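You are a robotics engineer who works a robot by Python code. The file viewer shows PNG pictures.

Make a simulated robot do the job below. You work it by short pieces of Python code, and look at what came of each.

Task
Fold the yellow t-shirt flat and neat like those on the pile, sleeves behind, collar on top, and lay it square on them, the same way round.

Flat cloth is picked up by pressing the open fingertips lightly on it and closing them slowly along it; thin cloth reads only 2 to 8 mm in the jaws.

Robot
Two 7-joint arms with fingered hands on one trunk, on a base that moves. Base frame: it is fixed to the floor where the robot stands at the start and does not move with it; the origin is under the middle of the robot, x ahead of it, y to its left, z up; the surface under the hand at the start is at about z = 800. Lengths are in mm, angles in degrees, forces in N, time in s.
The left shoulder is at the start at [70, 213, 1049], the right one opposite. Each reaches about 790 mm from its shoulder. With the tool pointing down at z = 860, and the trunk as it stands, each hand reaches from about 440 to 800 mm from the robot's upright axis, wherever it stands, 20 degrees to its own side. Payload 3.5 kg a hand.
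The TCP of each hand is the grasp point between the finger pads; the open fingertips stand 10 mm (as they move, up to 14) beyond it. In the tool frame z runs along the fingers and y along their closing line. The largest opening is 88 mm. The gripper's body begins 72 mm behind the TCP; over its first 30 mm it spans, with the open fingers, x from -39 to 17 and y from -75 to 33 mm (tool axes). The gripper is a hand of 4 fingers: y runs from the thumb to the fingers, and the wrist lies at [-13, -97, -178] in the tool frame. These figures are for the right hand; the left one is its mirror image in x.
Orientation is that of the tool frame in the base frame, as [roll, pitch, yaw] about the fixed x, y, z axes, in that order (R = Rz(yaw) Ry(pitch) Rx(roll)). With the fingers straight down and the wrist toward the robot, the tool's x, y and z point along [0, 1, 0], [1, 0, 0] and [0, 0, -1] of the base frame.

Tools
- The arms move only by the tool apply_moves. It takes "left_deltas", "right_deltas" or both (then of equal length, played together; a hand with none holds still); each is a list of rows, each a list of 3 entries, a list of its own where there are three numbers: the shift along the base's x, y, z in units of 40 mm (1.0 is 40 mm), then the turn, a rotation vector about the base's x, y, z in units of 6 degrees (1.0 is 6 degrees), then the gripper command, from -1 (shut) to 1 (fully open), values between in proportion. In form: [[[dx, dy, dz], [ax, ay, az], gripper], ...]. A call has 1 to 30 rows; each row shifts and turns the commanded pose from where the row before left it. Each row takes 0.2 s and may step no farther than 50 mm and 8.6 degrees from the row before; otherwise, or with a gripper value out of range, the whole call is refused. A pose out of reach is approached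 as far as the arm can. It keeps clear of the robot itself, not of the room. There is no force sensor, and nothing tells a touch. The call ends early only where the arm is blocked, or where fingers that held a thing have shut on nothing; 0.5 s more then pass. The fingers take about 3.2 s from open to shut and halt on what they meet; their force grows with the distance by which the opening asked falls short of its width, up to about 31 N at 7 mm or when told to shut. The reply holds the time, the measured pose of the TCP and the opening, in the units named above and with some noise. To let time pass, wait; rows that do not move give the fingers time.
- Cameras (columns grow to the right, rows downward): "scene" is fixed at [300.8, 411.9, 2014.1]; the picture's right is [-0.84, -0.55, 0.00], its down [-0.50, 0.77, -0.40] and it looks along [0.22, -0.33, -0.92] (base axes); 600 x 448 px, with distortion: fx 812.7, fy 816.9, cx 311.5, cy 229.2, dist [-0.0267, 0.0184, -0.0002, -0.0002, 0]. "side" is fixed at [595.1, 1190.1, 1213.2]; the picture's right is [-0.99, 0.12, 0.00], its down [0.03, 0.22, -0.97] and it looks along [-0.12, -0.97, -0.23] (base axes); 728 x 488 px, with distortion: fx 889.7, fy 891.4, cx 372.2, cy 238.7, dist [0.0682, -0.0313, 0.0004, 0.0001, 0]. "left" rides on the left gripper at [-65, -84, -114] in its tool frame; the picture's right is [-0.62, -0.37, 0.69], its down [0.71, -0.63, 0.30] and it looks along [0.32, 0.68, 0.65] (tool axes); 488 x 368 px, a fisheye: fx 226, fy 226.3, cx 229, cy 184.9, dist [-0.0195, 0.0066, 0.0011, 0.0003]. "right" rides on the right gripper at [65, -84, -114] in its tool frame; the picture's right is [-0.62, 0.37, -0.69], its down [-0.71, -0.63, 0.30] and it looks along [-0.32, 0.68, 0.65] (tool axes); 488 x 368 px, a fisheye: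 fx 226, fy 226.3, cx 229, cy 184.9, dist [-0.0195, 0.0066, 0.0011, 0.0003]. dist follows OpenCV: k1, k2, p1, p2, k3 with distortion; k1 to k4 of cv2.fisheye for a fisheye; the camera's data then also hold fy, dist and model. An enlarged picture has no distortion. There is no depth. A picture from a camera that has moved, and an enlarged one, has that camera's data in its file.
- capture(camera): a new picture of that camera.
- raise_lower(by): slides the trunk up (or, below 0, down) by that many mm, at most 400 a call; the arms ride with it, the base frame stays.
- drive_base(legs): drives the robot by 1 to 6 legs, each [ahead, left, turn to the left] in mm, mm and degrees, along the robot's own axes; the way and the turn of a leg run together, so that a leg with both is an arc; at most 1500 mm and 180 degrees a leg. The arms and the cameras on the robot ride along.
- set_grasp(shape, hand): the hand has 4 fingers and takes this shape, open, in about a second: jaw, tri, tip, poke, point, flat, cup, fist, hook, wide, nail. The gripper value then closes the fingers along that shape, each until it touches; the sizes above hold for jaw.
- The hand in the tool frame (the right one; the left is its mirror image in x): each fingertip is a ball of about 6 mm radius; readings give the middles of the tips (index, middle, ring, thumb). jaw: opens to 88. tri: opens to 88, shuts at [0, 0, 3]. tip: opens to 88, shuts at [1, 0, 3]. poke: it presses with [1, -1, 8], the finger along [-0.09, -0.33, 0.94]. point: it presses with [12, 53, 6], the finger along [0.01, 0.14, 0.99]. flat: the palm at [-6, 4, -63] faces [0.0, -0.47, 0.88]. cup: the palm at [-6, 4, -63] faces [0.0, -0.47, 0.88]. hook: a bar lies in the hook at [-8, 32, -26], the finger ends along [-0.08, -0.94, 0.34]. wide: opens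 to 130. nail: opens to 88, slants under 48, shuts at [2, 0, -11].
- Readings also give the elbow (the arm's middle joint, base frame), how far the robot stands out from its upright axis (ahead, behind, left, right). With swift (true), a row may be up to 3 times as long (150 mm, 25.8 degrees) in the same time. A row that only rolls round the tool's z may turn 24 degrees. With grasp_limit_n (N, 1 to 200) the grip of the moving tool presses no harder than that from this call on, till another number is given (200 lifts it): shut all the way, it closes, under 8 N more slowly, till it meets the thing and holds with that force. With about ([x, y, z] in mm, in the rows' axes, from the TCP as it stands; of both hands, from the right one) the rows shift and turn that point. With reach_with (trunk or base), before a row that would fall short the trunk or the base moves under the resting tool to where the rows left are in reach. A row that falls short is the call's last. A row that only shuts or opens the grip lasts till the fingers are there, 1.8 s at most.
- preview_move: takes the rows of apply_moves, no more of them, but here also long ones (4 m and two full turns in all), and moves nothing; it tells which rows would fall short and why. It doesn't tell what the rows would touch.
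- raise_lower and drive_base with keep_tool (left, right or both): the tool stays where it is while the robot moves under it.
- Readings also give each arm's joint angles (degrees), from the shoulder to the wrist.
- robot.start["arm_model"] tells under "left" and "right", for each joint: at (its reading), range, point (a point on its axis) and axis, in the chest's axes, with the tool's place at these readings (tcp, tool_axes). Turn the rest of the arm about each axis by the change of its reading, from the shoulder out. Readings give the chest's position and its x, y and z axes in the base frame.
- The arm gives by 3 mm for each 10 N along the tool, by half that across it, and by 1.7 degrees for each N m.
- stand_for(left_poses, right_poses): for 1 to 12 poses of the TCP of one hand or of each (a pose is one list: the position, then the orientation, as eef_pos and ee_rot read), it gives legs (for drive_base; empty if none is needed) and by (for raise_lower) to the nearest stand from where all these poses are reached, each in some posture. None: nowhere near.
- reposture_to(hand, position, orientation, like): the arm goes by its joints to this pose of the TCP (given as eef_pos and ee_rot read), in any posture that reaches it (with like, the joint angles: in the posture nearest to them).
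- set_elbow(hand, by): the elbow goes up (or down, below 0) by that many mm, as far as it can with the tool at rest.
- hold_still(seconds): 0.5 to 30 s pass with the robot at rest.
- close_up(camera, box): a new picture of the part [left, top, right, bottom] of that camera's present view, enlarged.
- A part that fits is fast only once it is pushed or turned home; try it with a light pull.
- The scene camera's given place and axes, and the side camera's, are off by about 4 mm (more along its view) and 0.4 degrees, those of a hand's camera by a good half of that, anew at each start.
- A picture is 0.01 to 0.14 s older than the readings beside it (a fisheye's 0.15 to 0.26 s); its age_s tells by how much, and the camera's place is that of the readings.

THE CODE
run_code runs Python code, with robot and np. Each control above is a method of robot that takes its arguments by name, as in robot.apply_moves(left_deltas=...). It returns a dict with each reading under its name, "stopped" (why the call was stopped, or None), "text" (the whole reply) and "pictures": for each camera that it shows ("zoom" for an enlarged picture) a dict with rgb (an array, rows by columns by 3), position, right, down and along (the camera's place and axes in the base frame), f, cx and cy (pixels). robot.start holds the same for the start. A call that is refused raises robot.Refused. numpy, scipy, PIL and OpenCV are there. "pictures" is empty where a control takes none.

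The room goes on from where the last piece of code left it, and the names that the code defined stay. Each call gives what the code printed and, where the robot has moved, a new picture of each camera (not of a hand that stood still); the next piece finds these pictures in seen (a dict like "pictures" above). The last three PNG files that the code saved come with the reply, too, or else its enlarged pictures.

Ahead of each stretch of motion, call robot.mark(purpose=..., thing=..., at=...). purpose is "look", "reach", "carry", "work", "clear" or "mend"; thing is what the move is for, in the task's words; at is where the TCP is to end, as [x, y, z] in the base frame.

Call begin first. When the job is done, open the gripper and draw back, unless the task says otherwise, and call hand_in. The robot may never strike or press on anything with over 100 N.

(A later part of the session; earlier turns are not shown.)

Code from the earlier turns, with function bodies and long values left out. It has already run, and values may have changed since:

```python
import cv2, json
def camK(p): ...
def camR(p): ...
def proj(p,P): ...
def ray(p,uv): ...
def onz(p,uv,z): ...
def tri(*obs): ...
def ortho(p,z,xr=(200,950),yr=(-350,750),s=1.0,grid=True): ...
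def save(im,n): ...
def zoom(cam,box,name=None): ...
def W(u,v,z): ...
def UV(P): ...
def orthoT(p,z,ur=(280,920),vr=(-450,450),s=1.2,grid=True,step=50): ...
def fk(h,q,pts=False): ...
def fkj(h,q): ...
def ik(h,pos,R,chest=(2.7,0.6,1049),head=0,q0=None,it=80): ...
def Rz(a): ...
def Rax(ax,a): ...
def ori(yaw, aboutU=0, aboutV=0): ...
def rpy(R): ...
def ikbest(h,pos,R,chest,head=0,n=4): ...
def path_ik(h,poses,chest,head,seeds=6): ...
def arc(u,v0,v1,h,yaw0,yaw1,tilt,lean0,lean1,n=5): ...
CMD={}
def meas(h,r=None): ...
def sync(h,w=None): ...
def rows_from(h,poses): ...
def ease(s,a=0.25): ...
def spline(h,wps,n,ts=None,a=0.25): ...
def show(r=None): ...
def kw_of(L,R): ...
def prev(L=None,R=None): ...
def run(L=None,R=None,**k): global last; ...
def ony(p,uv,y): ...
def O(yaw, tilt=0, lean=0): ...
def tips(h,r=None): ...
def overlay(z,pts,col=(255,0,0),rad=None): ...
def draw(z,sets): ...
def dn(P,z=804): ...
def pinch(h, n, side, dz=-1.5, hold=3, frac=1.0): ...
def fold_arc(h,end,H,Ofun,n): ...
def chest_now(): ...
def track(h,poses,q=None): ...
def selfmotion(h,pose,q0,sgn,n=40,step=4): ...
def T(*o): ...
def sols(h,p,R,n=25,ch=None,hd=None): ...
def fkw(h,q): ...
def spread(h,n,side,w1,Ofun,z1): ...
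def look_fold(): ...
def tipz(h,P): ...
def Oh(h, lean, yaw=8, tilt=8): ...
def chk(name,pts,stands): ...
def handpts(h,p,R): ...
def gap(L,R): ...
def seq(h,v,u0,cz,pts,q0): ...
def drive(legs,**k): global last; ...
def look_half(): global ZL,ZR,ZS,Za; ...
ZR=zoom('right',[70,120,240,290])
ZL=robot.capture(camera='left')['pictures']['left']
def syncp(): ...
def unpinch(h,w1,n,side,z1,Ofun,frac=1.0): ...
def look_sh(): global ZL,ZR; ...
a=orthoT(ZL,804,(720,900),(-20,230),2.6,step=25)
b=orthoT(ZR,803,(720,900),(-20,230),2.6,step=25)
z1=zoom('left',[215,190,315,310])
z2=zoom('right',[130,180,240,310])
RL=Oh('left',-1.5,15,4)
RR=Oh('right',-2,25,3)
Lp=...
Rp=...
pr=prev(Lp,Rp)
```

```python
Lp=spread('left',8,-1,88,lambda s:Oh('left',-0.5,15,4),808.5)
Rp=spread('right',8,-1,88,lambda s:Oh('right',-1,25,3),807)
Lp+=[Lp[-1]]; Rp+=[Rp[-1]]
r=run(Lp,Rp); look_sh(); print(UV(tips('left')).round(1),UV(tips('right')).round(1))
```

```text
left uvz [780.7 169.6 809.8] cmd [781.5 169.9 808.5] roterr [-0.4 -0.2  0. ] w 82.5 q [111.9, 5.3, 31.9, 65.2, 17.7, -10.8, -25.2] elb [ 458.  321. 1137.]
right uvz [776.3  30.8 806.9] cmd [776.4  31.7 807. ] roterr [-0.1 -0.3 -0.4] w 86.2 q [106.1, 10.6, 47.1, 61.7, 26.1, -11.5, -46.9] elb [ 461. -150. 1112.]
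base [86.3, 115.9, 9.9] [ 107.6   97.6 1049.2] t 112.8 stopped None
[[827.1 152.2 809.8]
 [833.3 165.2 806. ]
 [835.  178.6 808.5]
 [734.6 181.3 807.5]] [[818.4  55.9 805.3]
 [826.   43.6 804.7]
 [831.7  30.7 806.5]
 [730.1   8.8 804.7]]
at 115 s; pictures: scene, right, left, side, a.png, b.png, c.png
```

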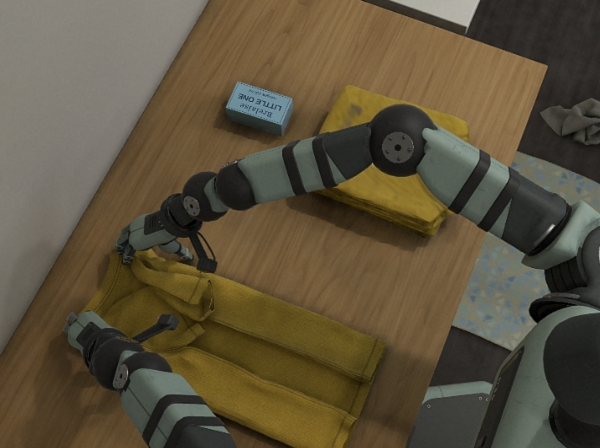

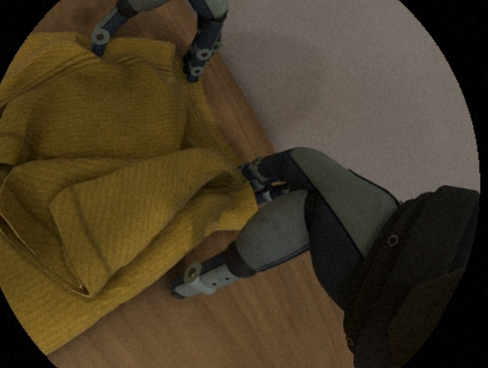

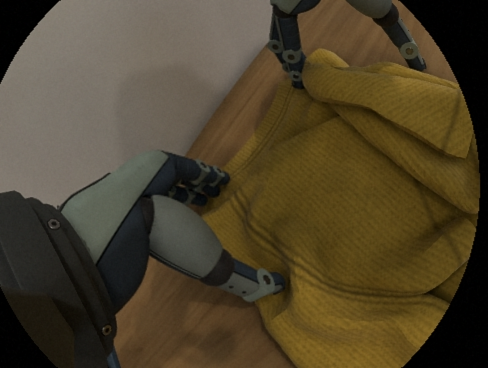

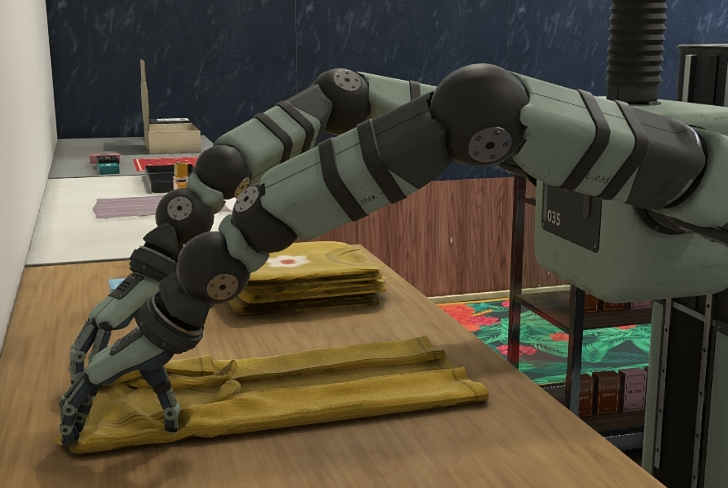

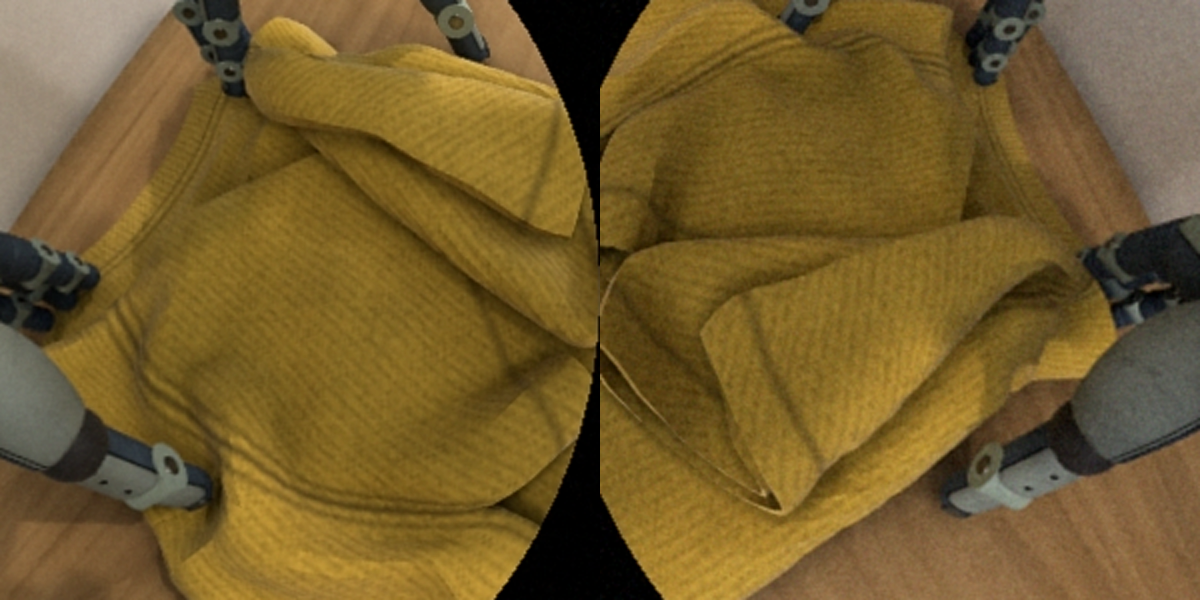

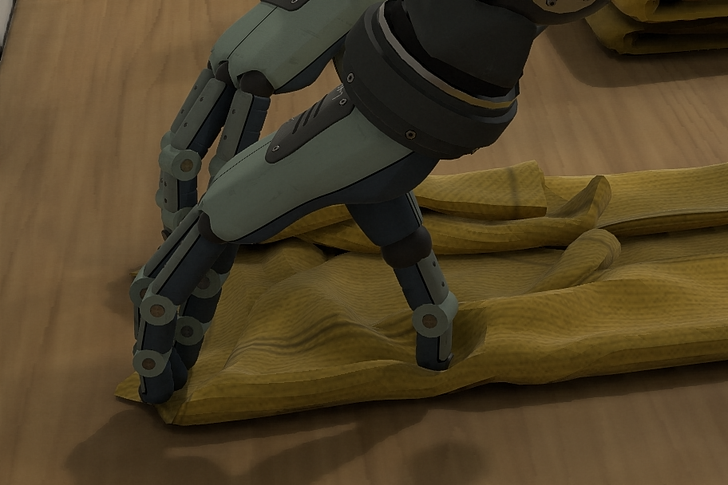

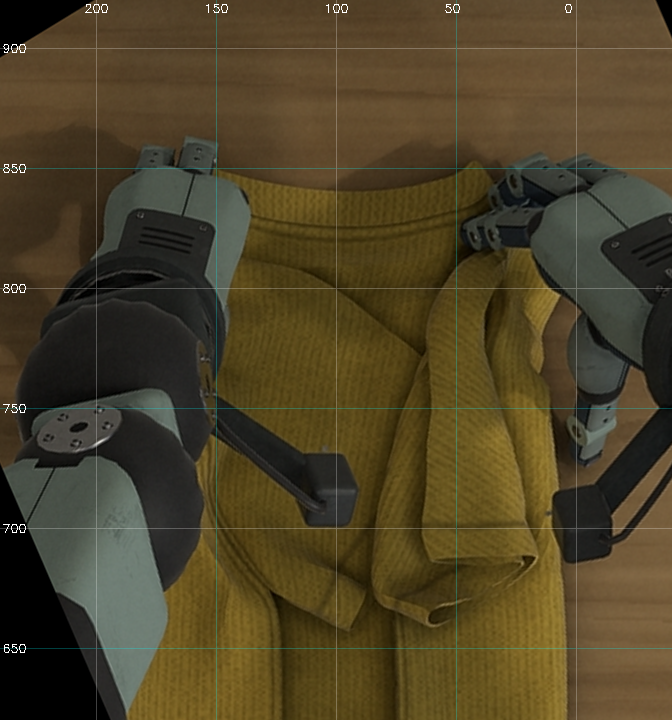

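```python
syncp()
Lp=spline('left',[(W(775,172,845),Oh('left',0,18,4),88),(W(660,140,865),O(-60),88),(W(572,105,840),O(-90,1),88),(W(570,105,809),O(-90,1),88)],19,ts=[0,0.12,0.5,0.85,1],a=0.12)
print(gap(Lp,[CMD['right']]*len(Lp))); pr=prev(Lp)
if 'every row' in pr['text']:
    r=run(Lp)
    Lp=spline('left',[(W(536,105,809),O(-90,1),88)],6,a=0.3)
    r=run(Lp)
    sc=robot.capture(camera='scene')['pictures']['scene']; save(orthoT(sc,808,(300,900),(-100,260),1.3),'c.png')
    zoom('side',[30,300,540,470],'b.png'); zoom('scene',[70,210,260,380],'a.png')
```

```text
[46. 51. 58. 68. 74. 65. 59. 42. 24. 12.  7. 11. 23. 37. 47. 48. 50. 51.
 52.]
left_deltas max step 23.6 6.6
every row is in reach
left fingertips at the last pose, as now bent (base frame): [[546.0, 153.0, 806.0], [560.0, 155.0, 805.0], [574.0, 157.0, 808.0], [534.0, 248.0, 805.0]]
left uvz [569.3 105.3 809.9] cmd [570. 105. 809.] roterr [-0.6  0.1  0.1] w 87.6 q [124.5, 11.1, 26.8, 99.9, -11.3, -23.9, -78.5] elb [ 430.  354. 1193.]
right uvz [775.4  30.9 806.8] cmd [776.3  30.8 806.9] roterr [-0.1 -0.3 -0.4] w 86.2 q [106.2, 10.7, 47.1, 62.1, 26.1, -11.3, -46.9] elb [ 461. -150. 1112.]
base [86.3, 115.9, 9.9] [ 107.2   97.8 1048.9] t 121.2 stopped None
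left uvz [536.8 105.  810. ] cmd [536. 105. 809.] roterr [-0.4  0.1  0.2] w 80.5 q [127.7, 11.7, 26.4, 108.4, -11.0, -18.3, -78.7] elb [ 422.  357. 1207.]
right uvz [775.4  30.9 806.7] cmd [776.3  30.8 806.9] roterr [-0.1 -0.3 -0.4] w 86.0 q [106.2, 10.7, 47.1, 62.1, 26.1, -11.3, -46.9] elb [ 461. -150. 1112.]
base [86.3, 115.9, 9.9] [ 107.4   97.7 1048.8] t 122.9 stopped None
at 124 s; pictures: scene, left, side, c.png, b.png, a.png
```

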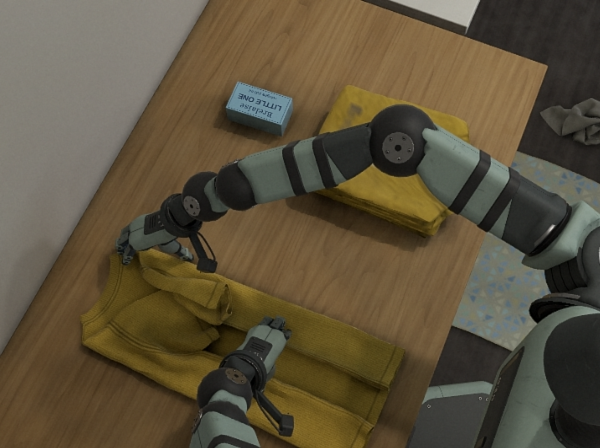

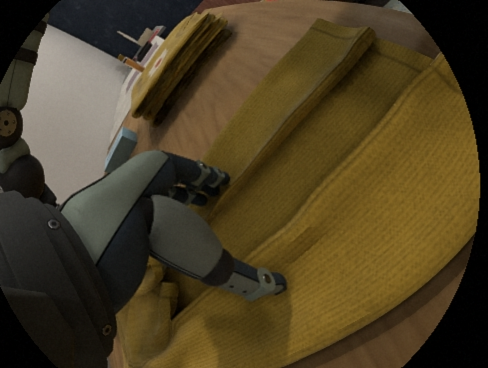

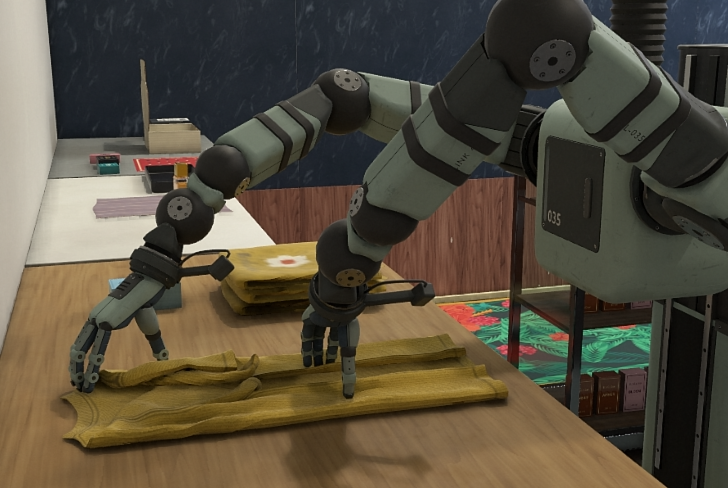

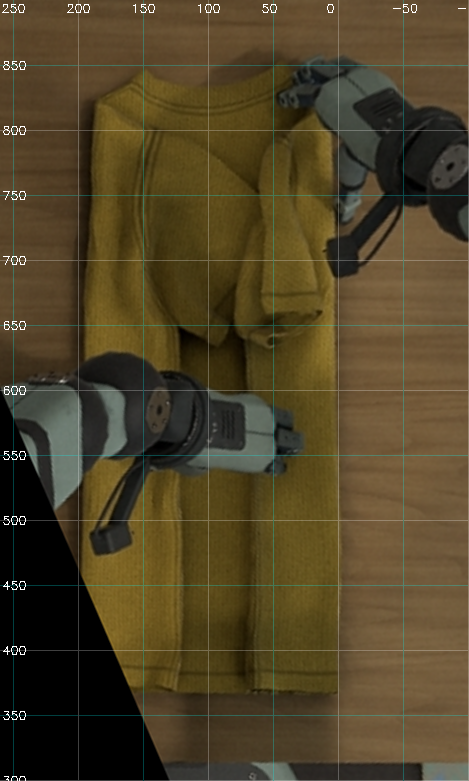

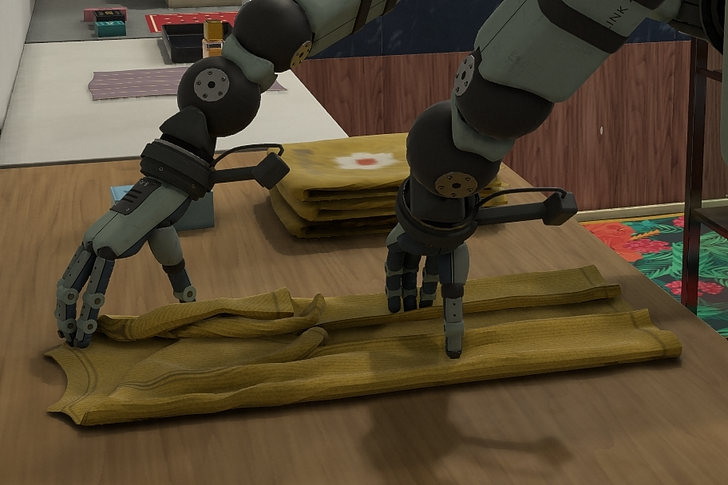

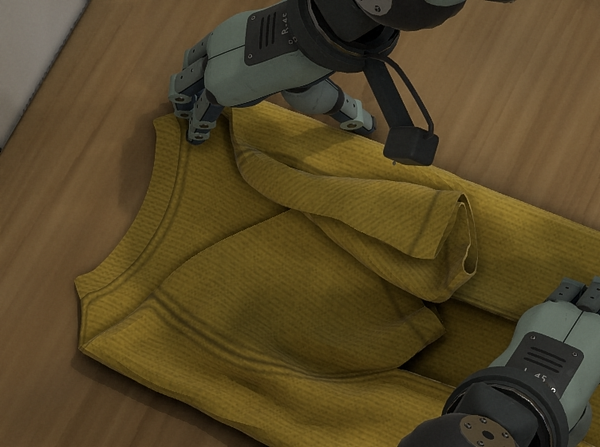

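```python
syncp()
Rp=spline('right',[(W(770,28,845),Oh('right',0,30,3),74),(W(700,-5,850),O(70,-5),25),(W(677,-8,826),O(88,-5),4)],18,ts=[0,0.15,0.65,1],a=0.12)
sv=CMD['right']; CMD['right']=Rp[-1]
Rq=spline('right',[(W(677,40,825),O(86,-5),4),(W(688,88,823),O(76,-5),4),(W(710,128,822),O(66,-5),4)],11,a=0.2)
CMD['right']=sv
print(gap([CMD['left']]*29,Rp+Rq)); pr=prev(None,Rp+Rq)
def look_sl():
    zoom('side',[50,310,330,460],'b.png'); zoom('scene',[70,210,260,380],'a.png'); z=zoom('right',[110,120,290,300]); save(np.clip(z['rgb']*1.4,0,255).astype(np.uint8),'c.png')
if 'every row' in pr['text'] and gap([CMD['left']]*29,Rp+Rq).min()>10:
    r=run(None,Rp+Rq); look_sl()
```

```text
[ 80.  83.  87.  89.  91.  95. 100. 107. 115. 124. 123. 116. 110. 105.
 100.  95.  92.  91.  89.  86.  83.  78.  74.  66.  50.  37.  28.  24.
  24.]
right_deltas max step 17.8 5.1
every row is in reach
right fingertips at the last pose, as now bent (base frame): [[684.0, 298.0, 823.0], [698.0, 295.0, 822.0], [712.0, 292.0, 824.0], [665.0, 200.0, 816.0]]
left uvz [536.1 105.  810.2] cmd [536.8 105.  810. ] roterr [-0.5  0.2  0.1] w 75.2 q [127.5, 11.8, 26.4, 108.4, -11.1, -18.2, -78.8] elb [ 422.  357. 1207.]
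right uvz [710.4 127.3 821. ] cmd [710. 128. 822.] roterr [ 0.   0.1 -0.1] w 3.7 q [106.6, 8.0, 47.4, 65.1, 10.6, -28.2, -70.8] elb [ 461. -136. 1116.]
base [86.3, 115.9, 9.9] [ 107.4   98.1 1050.1] t 133.2 stopped None
at 134 s; pictures: scene, right, side, b.png, a.png, c.png
```

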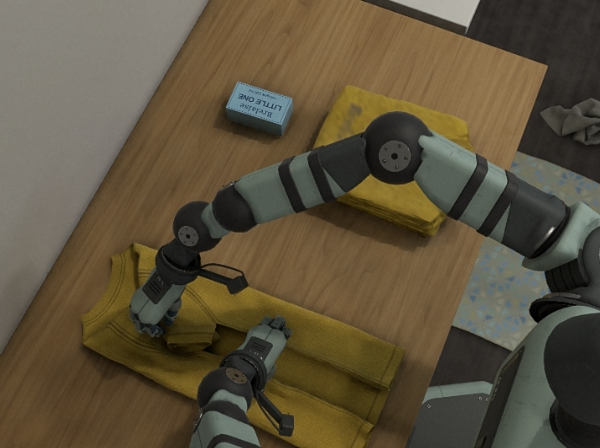

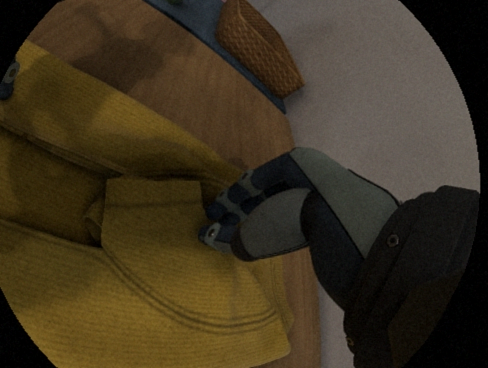

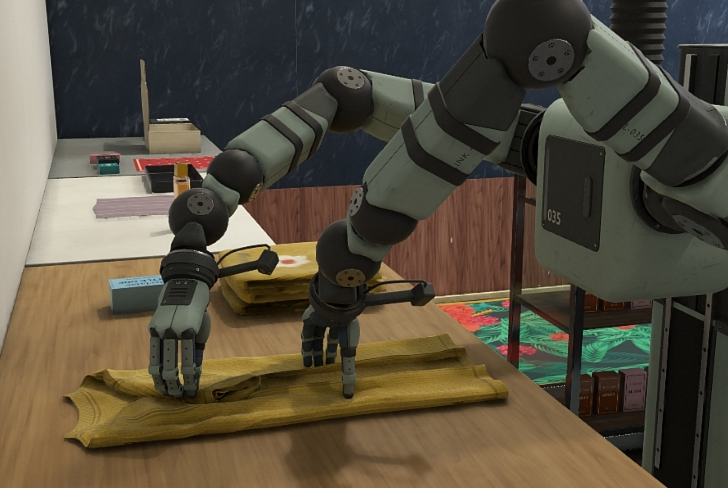

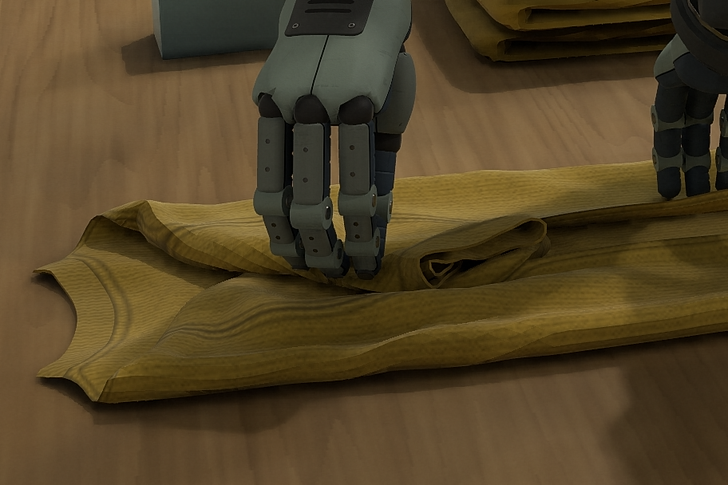

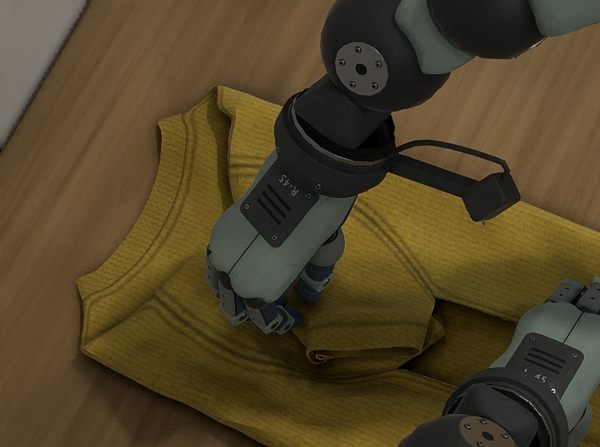

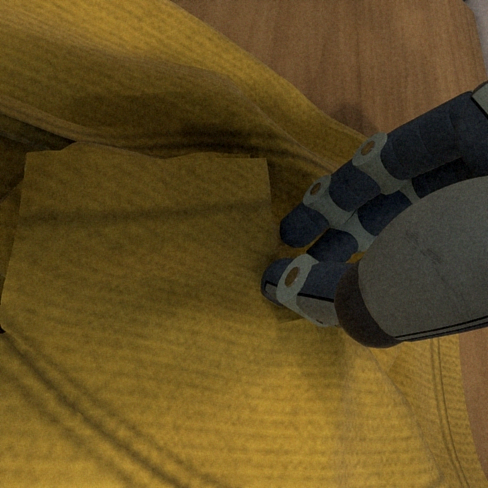

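```python
Rp=spline('right',[(W(712,133,840),O(66,-5),10),(W(712,95,872),O(60,-3),30)],7,a=0.25)
r=run(None,Rp); look_sl()
lz=zoom('right',[60,180,300,368]); 
```

```text
left uvz [535.9 104.6 810.3] cmd [536.8 105.  810. ] roterr [-0.4  0.2  0.1] w 75.2 q [127.6, 11.7, 26.4, 108.4, -11.0, -18.3, -78.7] elb [ 422.  357. 1207.]
right uvz [712.4  93.9 871.4] cmd [712.  95. 872.] roterr [ 0.2  0.2 -0.2] w 28.2 q [114.2, 12.9, 49.7, 71.2, 18.2, -27.4, -67.9] elb [ 447. -161. 1153.]
base [86.3, 115.9, 9.9] [ 107.    98.  1049.5] t 138.3 stopped None
at 140 s; pictures: scene, right, side, b.png, a.png, c.png
```

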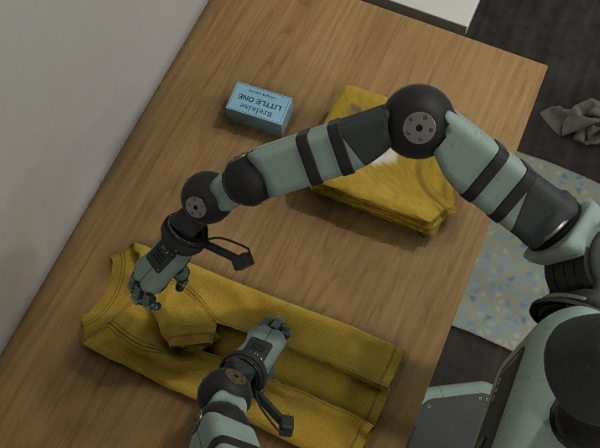

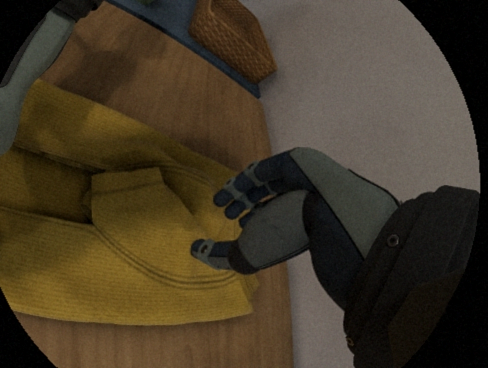

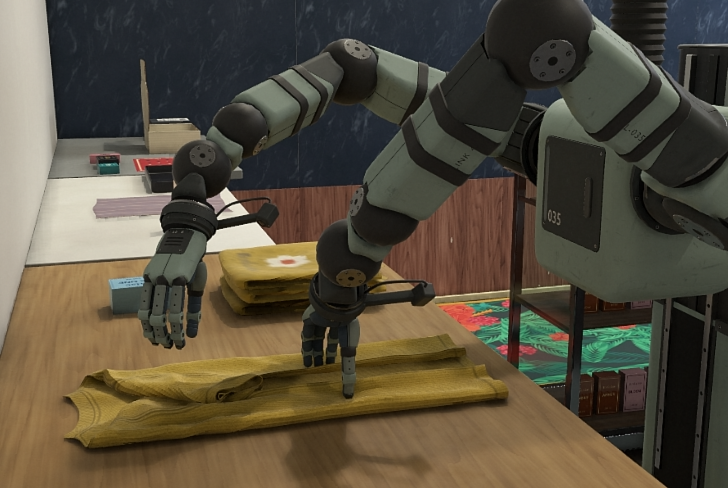

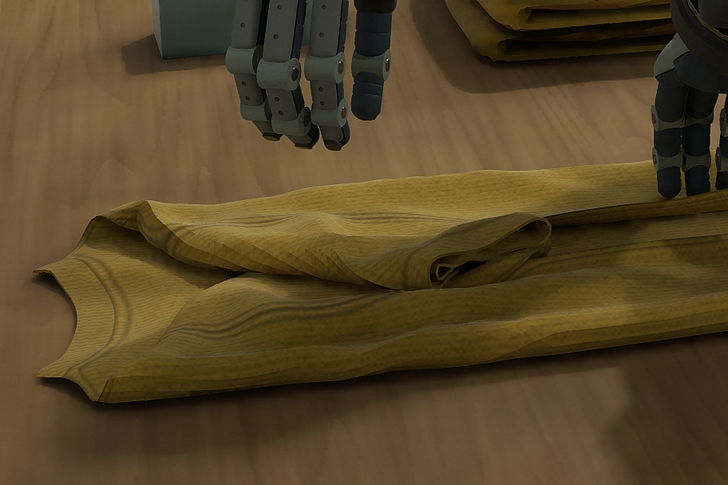

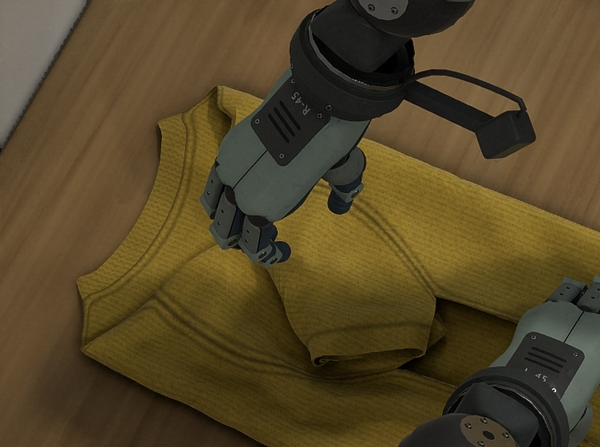

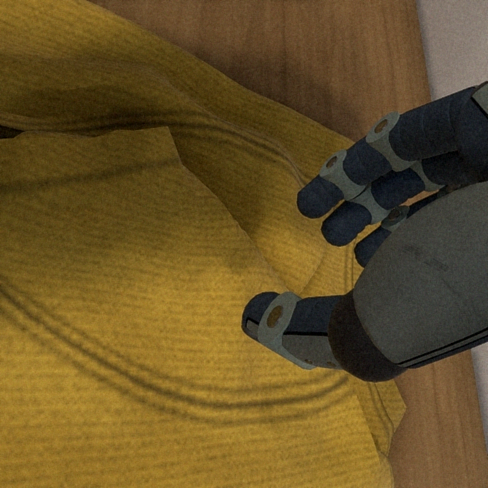

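```python
za=zoom('scene',[70,210,260,380]); zb=zoom('side',[50,310,330,460])
print('roll end',T((za,(315,358)),(zb,(434,275))))
print('roll end top',T((za,(322,340)),(zb,(432,245))))
print('cuff low',T((za,(426,350)),(zb,(548,228))))
print('sh corner',T((za,(218,88)),(zb,(100,214))))
print('sh seam',T((za,(234,118)),(zb,(145,203))))
rc=robot.capture(camera='right')['pictures']['right']
save(np.hstack([orthoT(za,820,(600,870),(-30,230),2.4,step=25),np.clip(orthoT(rc,816,(600,870),(-30,230),2.4,step=25)*1.4,0,255).astype(np.uint8)]),'a.png')
```

```text
roll end (array([688.3, 140.2, 821.6]), [2.8, 2.8])
roll end top (array([687.2, 130.9, 831.2]), [2.5, 2.5])
cuff low (array([633. , 111.1, 824.4]), [1.3, 1.3])
sh corner (array([822. ,  12.4, 815.8]), [1.6, 1.6])
sh seam (array([801.4,  28.2, 824.4]), [0.9, 0.9])
at 142 s; pictures: a.png
```

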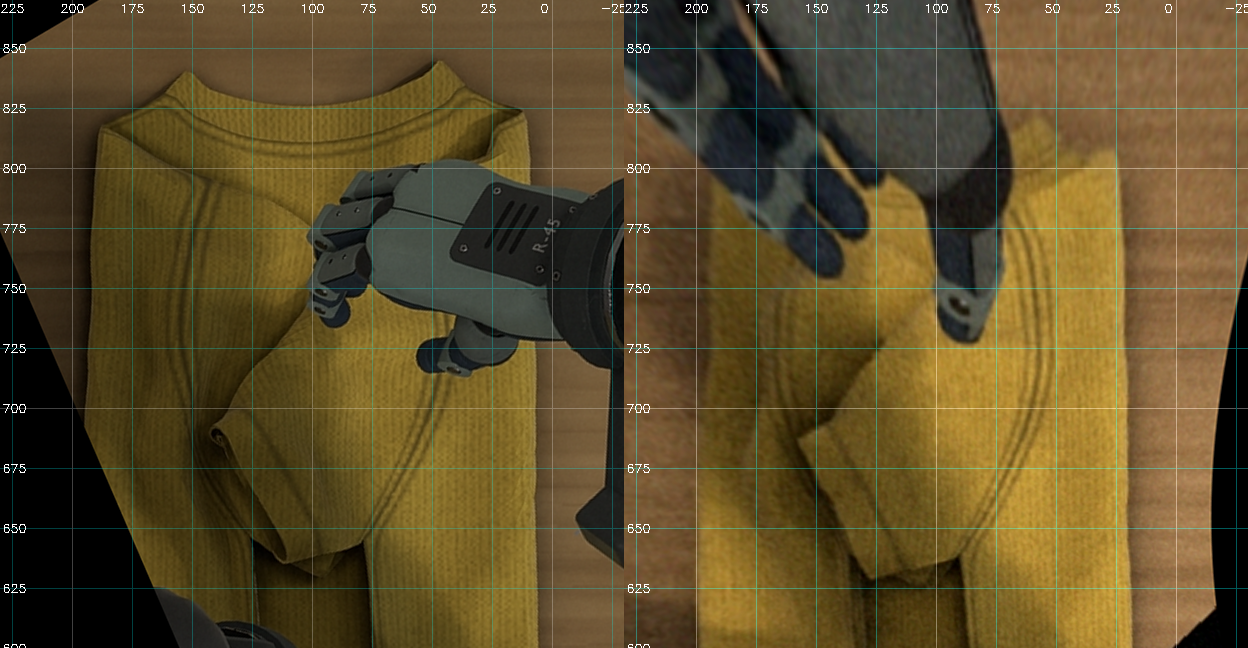

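```python
syncp()
Rp=spline('right',[(W(685,120,845),O(50),18),(W(683.5,121,815),O(50),18)],8,ts=[0,0.55,1],a=0.25)
Rp+=[Rp[-1]]
sv=CMD['right']; CMD['right']=Rp[-1]
Rq=spline('right',[(W(688,117,842),O(50),18),(W(767,46,842),O(50),18),(W(771,42,813),O(50),18)],12,ts=[0,0.25,0.72,1],a=0.2)
Rq+=[Rq[-1]]
CMD['right']=sv
Rp+=Rq
g=gap([CMD['left']]*len(Rp),Rp); print(g); pr=prev(None,Rp)
if 'every row' in pr['text'] and g.min()>10:
    r=run(None,Rp)
    Lp=spline('left',[(W(536,108,842),O(-88,1),78),(W(526,160,856),O(-45,5),45),(W(526,172,850),Oh('left',0,10,8),36)],18,ts=[0,0.15,0.6,1],a=0.15)
    Rp=spline('right',[(W(768,40,848),O(48),20),(W(640,15,865),O(25,-6),34),(W(526,36,850),Oh('right',0,10,8),36)],18,ts=[0,0.17,0.6,1],a=0.15)
    g=gap(Lp,Rp); print(g); pr=prev(Lp,Rp)
    if 'every row' in pr['text'] and g.min()>15:
        robot.mark(purpose='reach',thing='yellow t-shirt, hem',at=list(W(389,36,808)))
        r=run(Lp,Rp)
    zoom('side',[50,310,330,460],'b.png'); zoom('scene',[70,210,260,380],'a.png')
```

```text
[ 55.  40.  23.  10.   1.  -8. -15. -17. -17. -15.  -7.   3.   9.  23.
  49.  76.  91.  93.  92.  90.  90.  90.]
right_deltas max step 32.2 3.2
every row is in reach
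right fingertips at the last pose, as now bent (base frame): [[758.0, 196.0, 810.0], [770.0, 189.0, 810.0], [783.0, 183.0, 813.0], [741.0, 157.0, 810.0]]
at 145 s; pictures: scene, side
```

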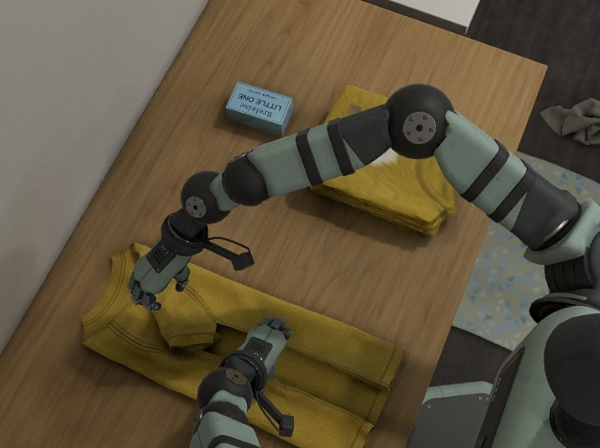

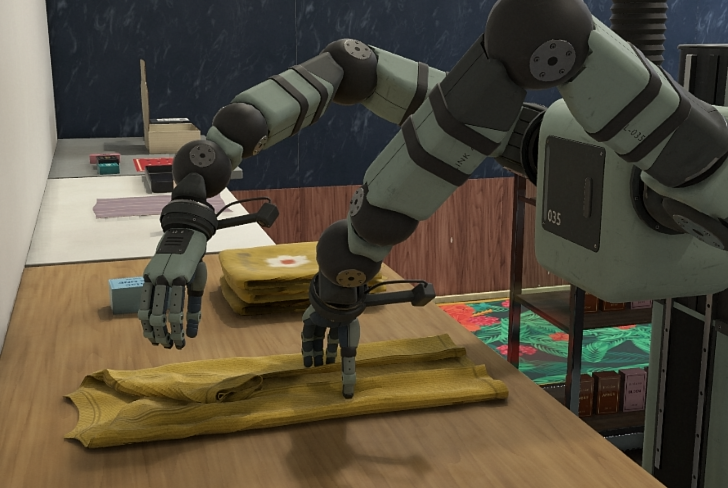

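```python
Rp=spline('right',[(W(690,116,850),O(54),18),(W(683.5,121,815),O(52),18)],11,ts=[0,0.6,1],a=0.25)
Rp+=[Rp[-1]]
sv=CMD['right']; CMD['right']=Rp[-1]
Rq=spline('right',[(W(688,117,842),O(52),18),(W(767,46,842),O(50),18),(W(771,42,813),O(50),18)],12,ts=[0,0.25,0.72,1],a=0.2)
Rq+=[Rq[-1]]
CMD['right']=sv
Rp+=Rq
Lp=spline('left',[(W(533,110,842),O(-88,1),80),(W(520,180,858),O(-62,3),58),(W(526,172,850),Oh('left',0,10,8),36)],len(Rp),ts=[0,0.1,0.33,1],a=0.08)
g=gap(Lp,Rp); print(g); pr=prev(Lp,Rp)
if 'every row' in pr['text'] and g.min()>10:
    r=run(Lp,Rp)
    Rp=spline('right',[(W(768,40,848),O(48),20),(W(640,15,865),O(25,-6),34),(W(526,36,850),Oh('right',0,10,8),36)],15,ts=[0,0.2,0.62,1],a=0.15)
    g=gap([CMD['left']]*15,Rp); print(g); pr=prev(None,Rp)
    if 'every row' in pr['text'] and g.min()>15:
        robot.mark(purpose='reach',thing='yellow t-shirt, hem',at=list(W(389,36,808)))
        r=run(None,Rp)
    zoom('side',[50,310,330,460],'b.png'); zoom('scene',[70,210,260,380],'a.png')
```

```text
[ 56.  44.  30.  22.  23.  29.  35.  33.  28.  25.  25.  26.  29.  34.
  44.  51.  69.  98. 126. 142. 145. 145. 144. 144. 144.]
left_deltas max step 19.2 4.9
right_deltas max step 32.2 1.4
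every row is in reach
left fingertips at the last pose, as now bent (base frame): [[538.0, 256.0, 847.0], [538.0, 270.0, 844.0], [538.0, 284.0, 844.0], [441.0, 260.0, 844.0]]
right fingertips at the last pose, as now bent (base frame): [[758.0, 196.0, 810.0], [770.0, 189.0, 810.0], [782.0, 183.0, 813.0], [741.0, 157.0, 810.0]]
left uvz [525.6 172.9 846.2] cmd [526. 172. 850.] roterr [-0.4 -0.1 -0.1] w 35.9 q [147.1, 7.2, 27.4, 137.1, 17.1, 24.8, 7.4] elb [ 356.  333. 1282.]
right uvz [770.6  41.5 812.5] cmd [771.  42. 813.] roterr [-0.2 -0.1 -0. ] w 18.0 q [105.0, 8.7, 42.8, 53.9, 16.0, -29.4, -66.1] elb [ 463. -142. 1105.]
base [86.3, 115.9, 9.9] [ 107.4   97.9 1049. ] t 152.3 stopped None
[145. 146. 149. 149. 143. 136. 126. 118. 111.  92.  74.  56.  39.  29.
  26.]
right_deltas max step 31.3 4.4
every row is in reach
right fingertips at the last pose, as now bent (base frame): [[524.0, 137.0, 848.0], [528.0, 124.0, 846.0], [533.0, 111.0, 847.0], [497.0, 121.0, 847.0]]
left uvz [525.6 172.7 846.6] cmd [526. 172. 850.] roterr [-0.3 -0.1 -0.1] w 35.9 q [147.0, 7.3, 27.4, 136.9, 17.1, 24.7, 7.3] elb [ 357.  334. 1282.]
right uvz [525.7  35.2 849.7] cmd [526.  36. 850.] roterr [ 0.2 -0.2  0.1] w 35.0 q [129.7, 23.9, 54.1, 135.3, 48.9, 25.5, 6.2] elb [ 399. -215. 1215.]
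base [86.3, 115.9, 9.9] [ 106.6   97.8 1049.2] t 155.8 stopped None
at 156 s; pictures: scene, right, left, side, b.png, a.png
```

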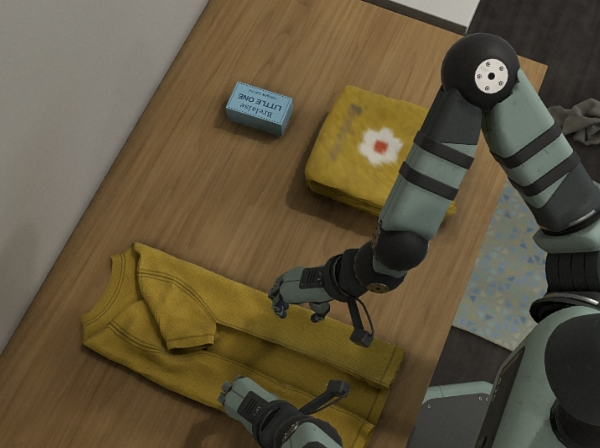

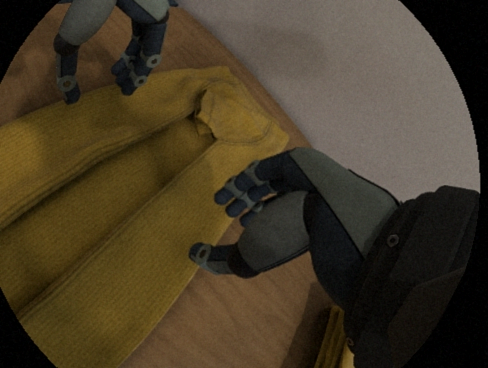

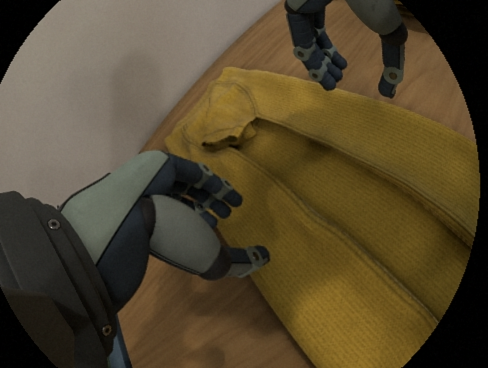

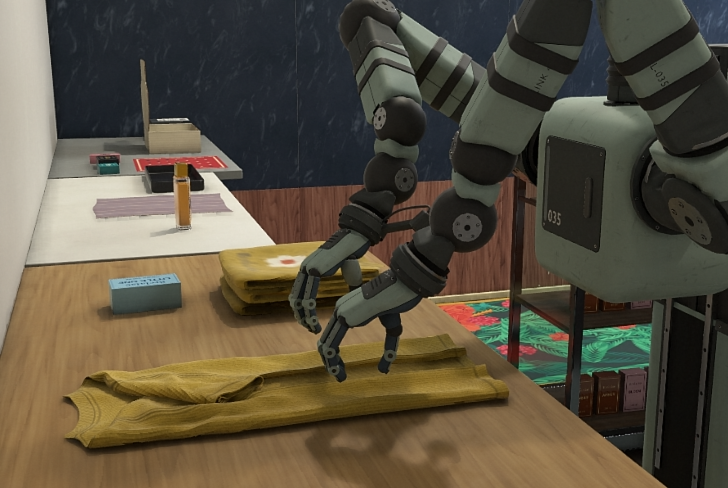

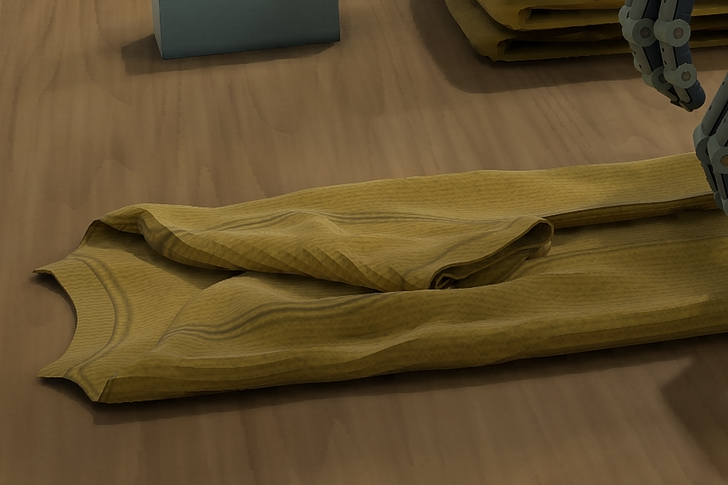

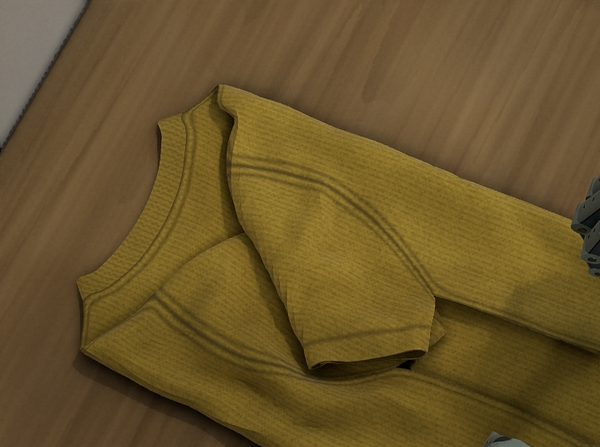

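```python
r=drive([[-138,0,0]]); syncp()
ZL=robot.capture(camera='left')['pictures']['left']; ZR=robot.capture(camera='right')['pictures']['right']
a=orthoT(ZL,803,(300,480),(-20,230),2.6,step=25); b=orthoT(ZR,802,(300,480),(-20,230),2.6,step=25)
save(np.clip(np.hstack([a,b])*1.35,0,255).astype(np.uint8),'a.png')
sc=robot.capture(camera='scene')['pictures']['scene']; save(orthoT(sc,808,(300,900),(-100,260),1.3),'c.png')
print(UV(tips('left')).round(1),UV(tips('right')).round(1))
```

```text
left uvz [388.4 172.2 846.2] cmd [389.6 170.  850. ] roterr [-0.3 -0.  -0.2] w 35.9 q [147.0, 7.3, 27.4, 136.9, 17.1, 24.6, 7.2] elb [ 219.  334. 1282.]
right uvz [388.1  35.3 849.6] cmd [389.4  34.  850. ] roterr [-0.2 -0.1 -0.2] w 35.0 q [129.8, 23.4, 54.2, 135.0, 49.3, 25.0, 6.9] elb [ 260. -212. 1216.]
base [-47.9, 91.0, 9.8] [ -30.7   98.  1048.9] t 157.8 stopped None
[[411.1 162.7 843.7]
 [414.6 175.7 842.8]
 [416.2 190.4 843.4]
 [363.3 176.1 841.7]] [[409.9  44.7 848.4]
 [412.6  30.4 844.5]
 [415.2  16.7 847. ]
 [364.5  30.9 846.7]]
at 158 s; pictures: scene, right, left, side, a.png, c.png
```

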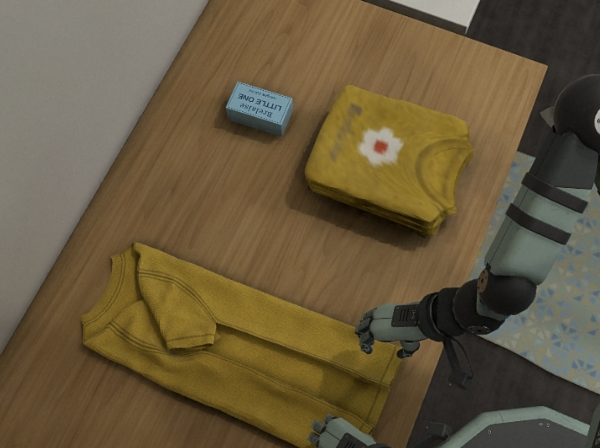

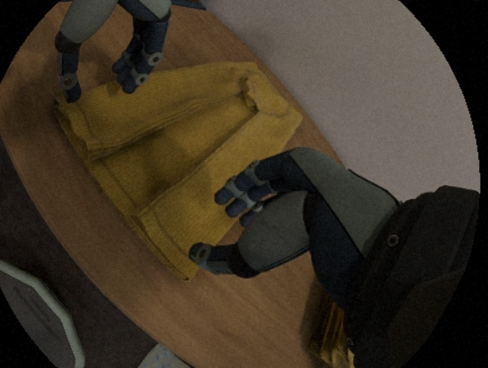

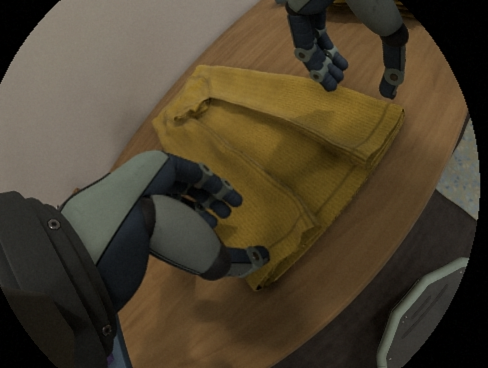

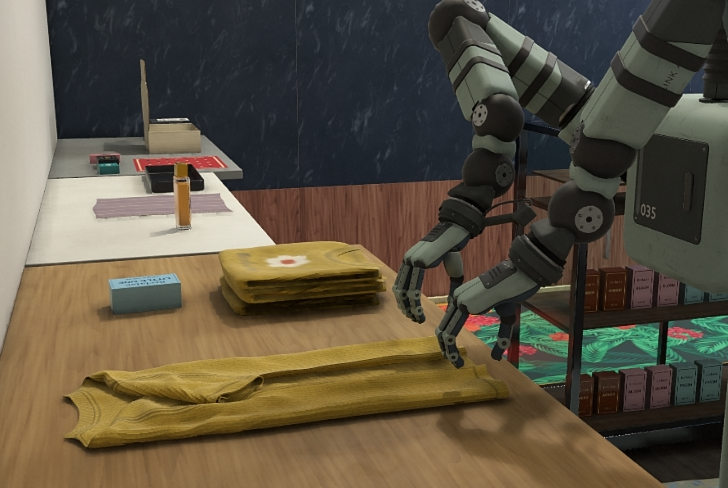

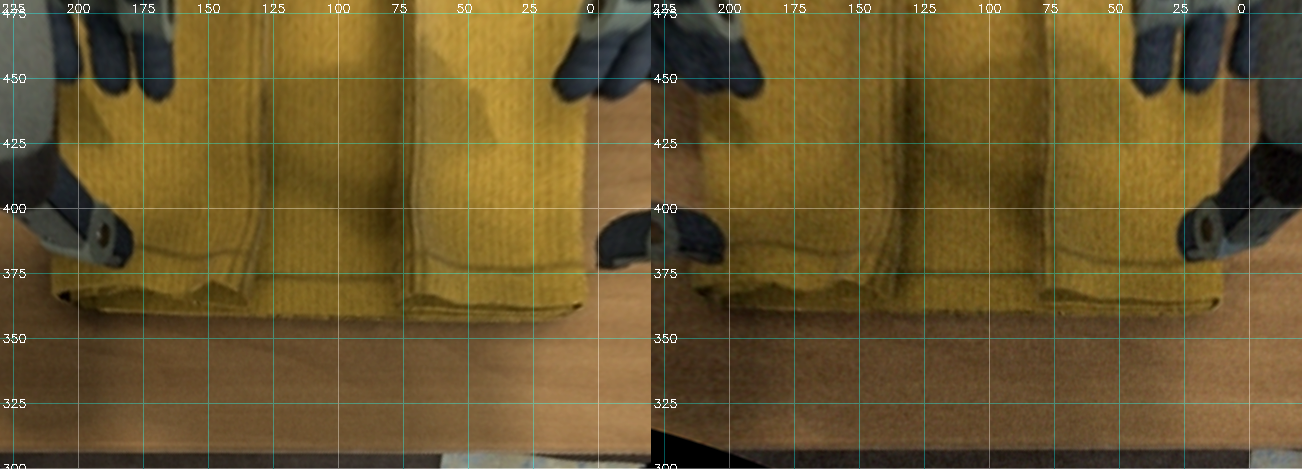

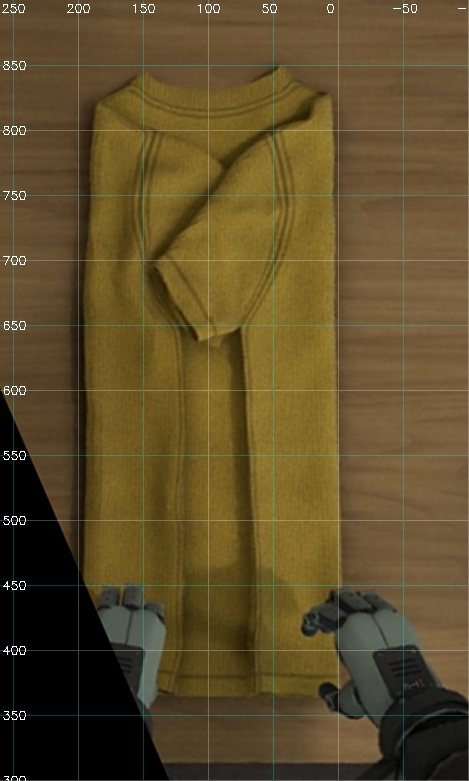

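```python
Lp=spline('left',[(W(392,173,809),Oh('left',0,10,8),36)],6,a=0.4)
Rp=spline('right',[(W(391,38,808.5),Oh('right',0,10,8),36)],6,a=0.4)
r=run(Lp,Rp)
def look_g():
    z1=zoom('left',[190,160,320,300]); z2=zoom('right',[140,160,270,300]); save(np.clip(np.hstack([z1['rgb'],z2['rgb']])*1.4,0,255).astype(np.uint8),'a.png')
look_g(); zoom('side',[380,300,540,420],'b.png')
```

```text
left uvz [391.5 172.5 812.2] cmd [392. 173. 809.] roterr [-0.4 -0.1 -0.3] w 36.3 q [139.3, 5.9, 25.5, 134.6, 15.7, 30.6, 5.1] elb [ 250.  327. 1256.]
right uvz [390.3  38.1 811.2] cmd [391.   38.  808.5] roterr [-0.1 -0.2 -0.3] w 35.0 q [123.1, 21.0, 51.0, 132.6, 46.4, 32.1, 4.6] elb [ 281. -201. 1189.]
base [-48.0, 91.0, 9.8] [ -32.3   98.  1049.4] t 159.4 stopped None
at 159 s; pictures: scene, right, left, side, a.png, b.png
```

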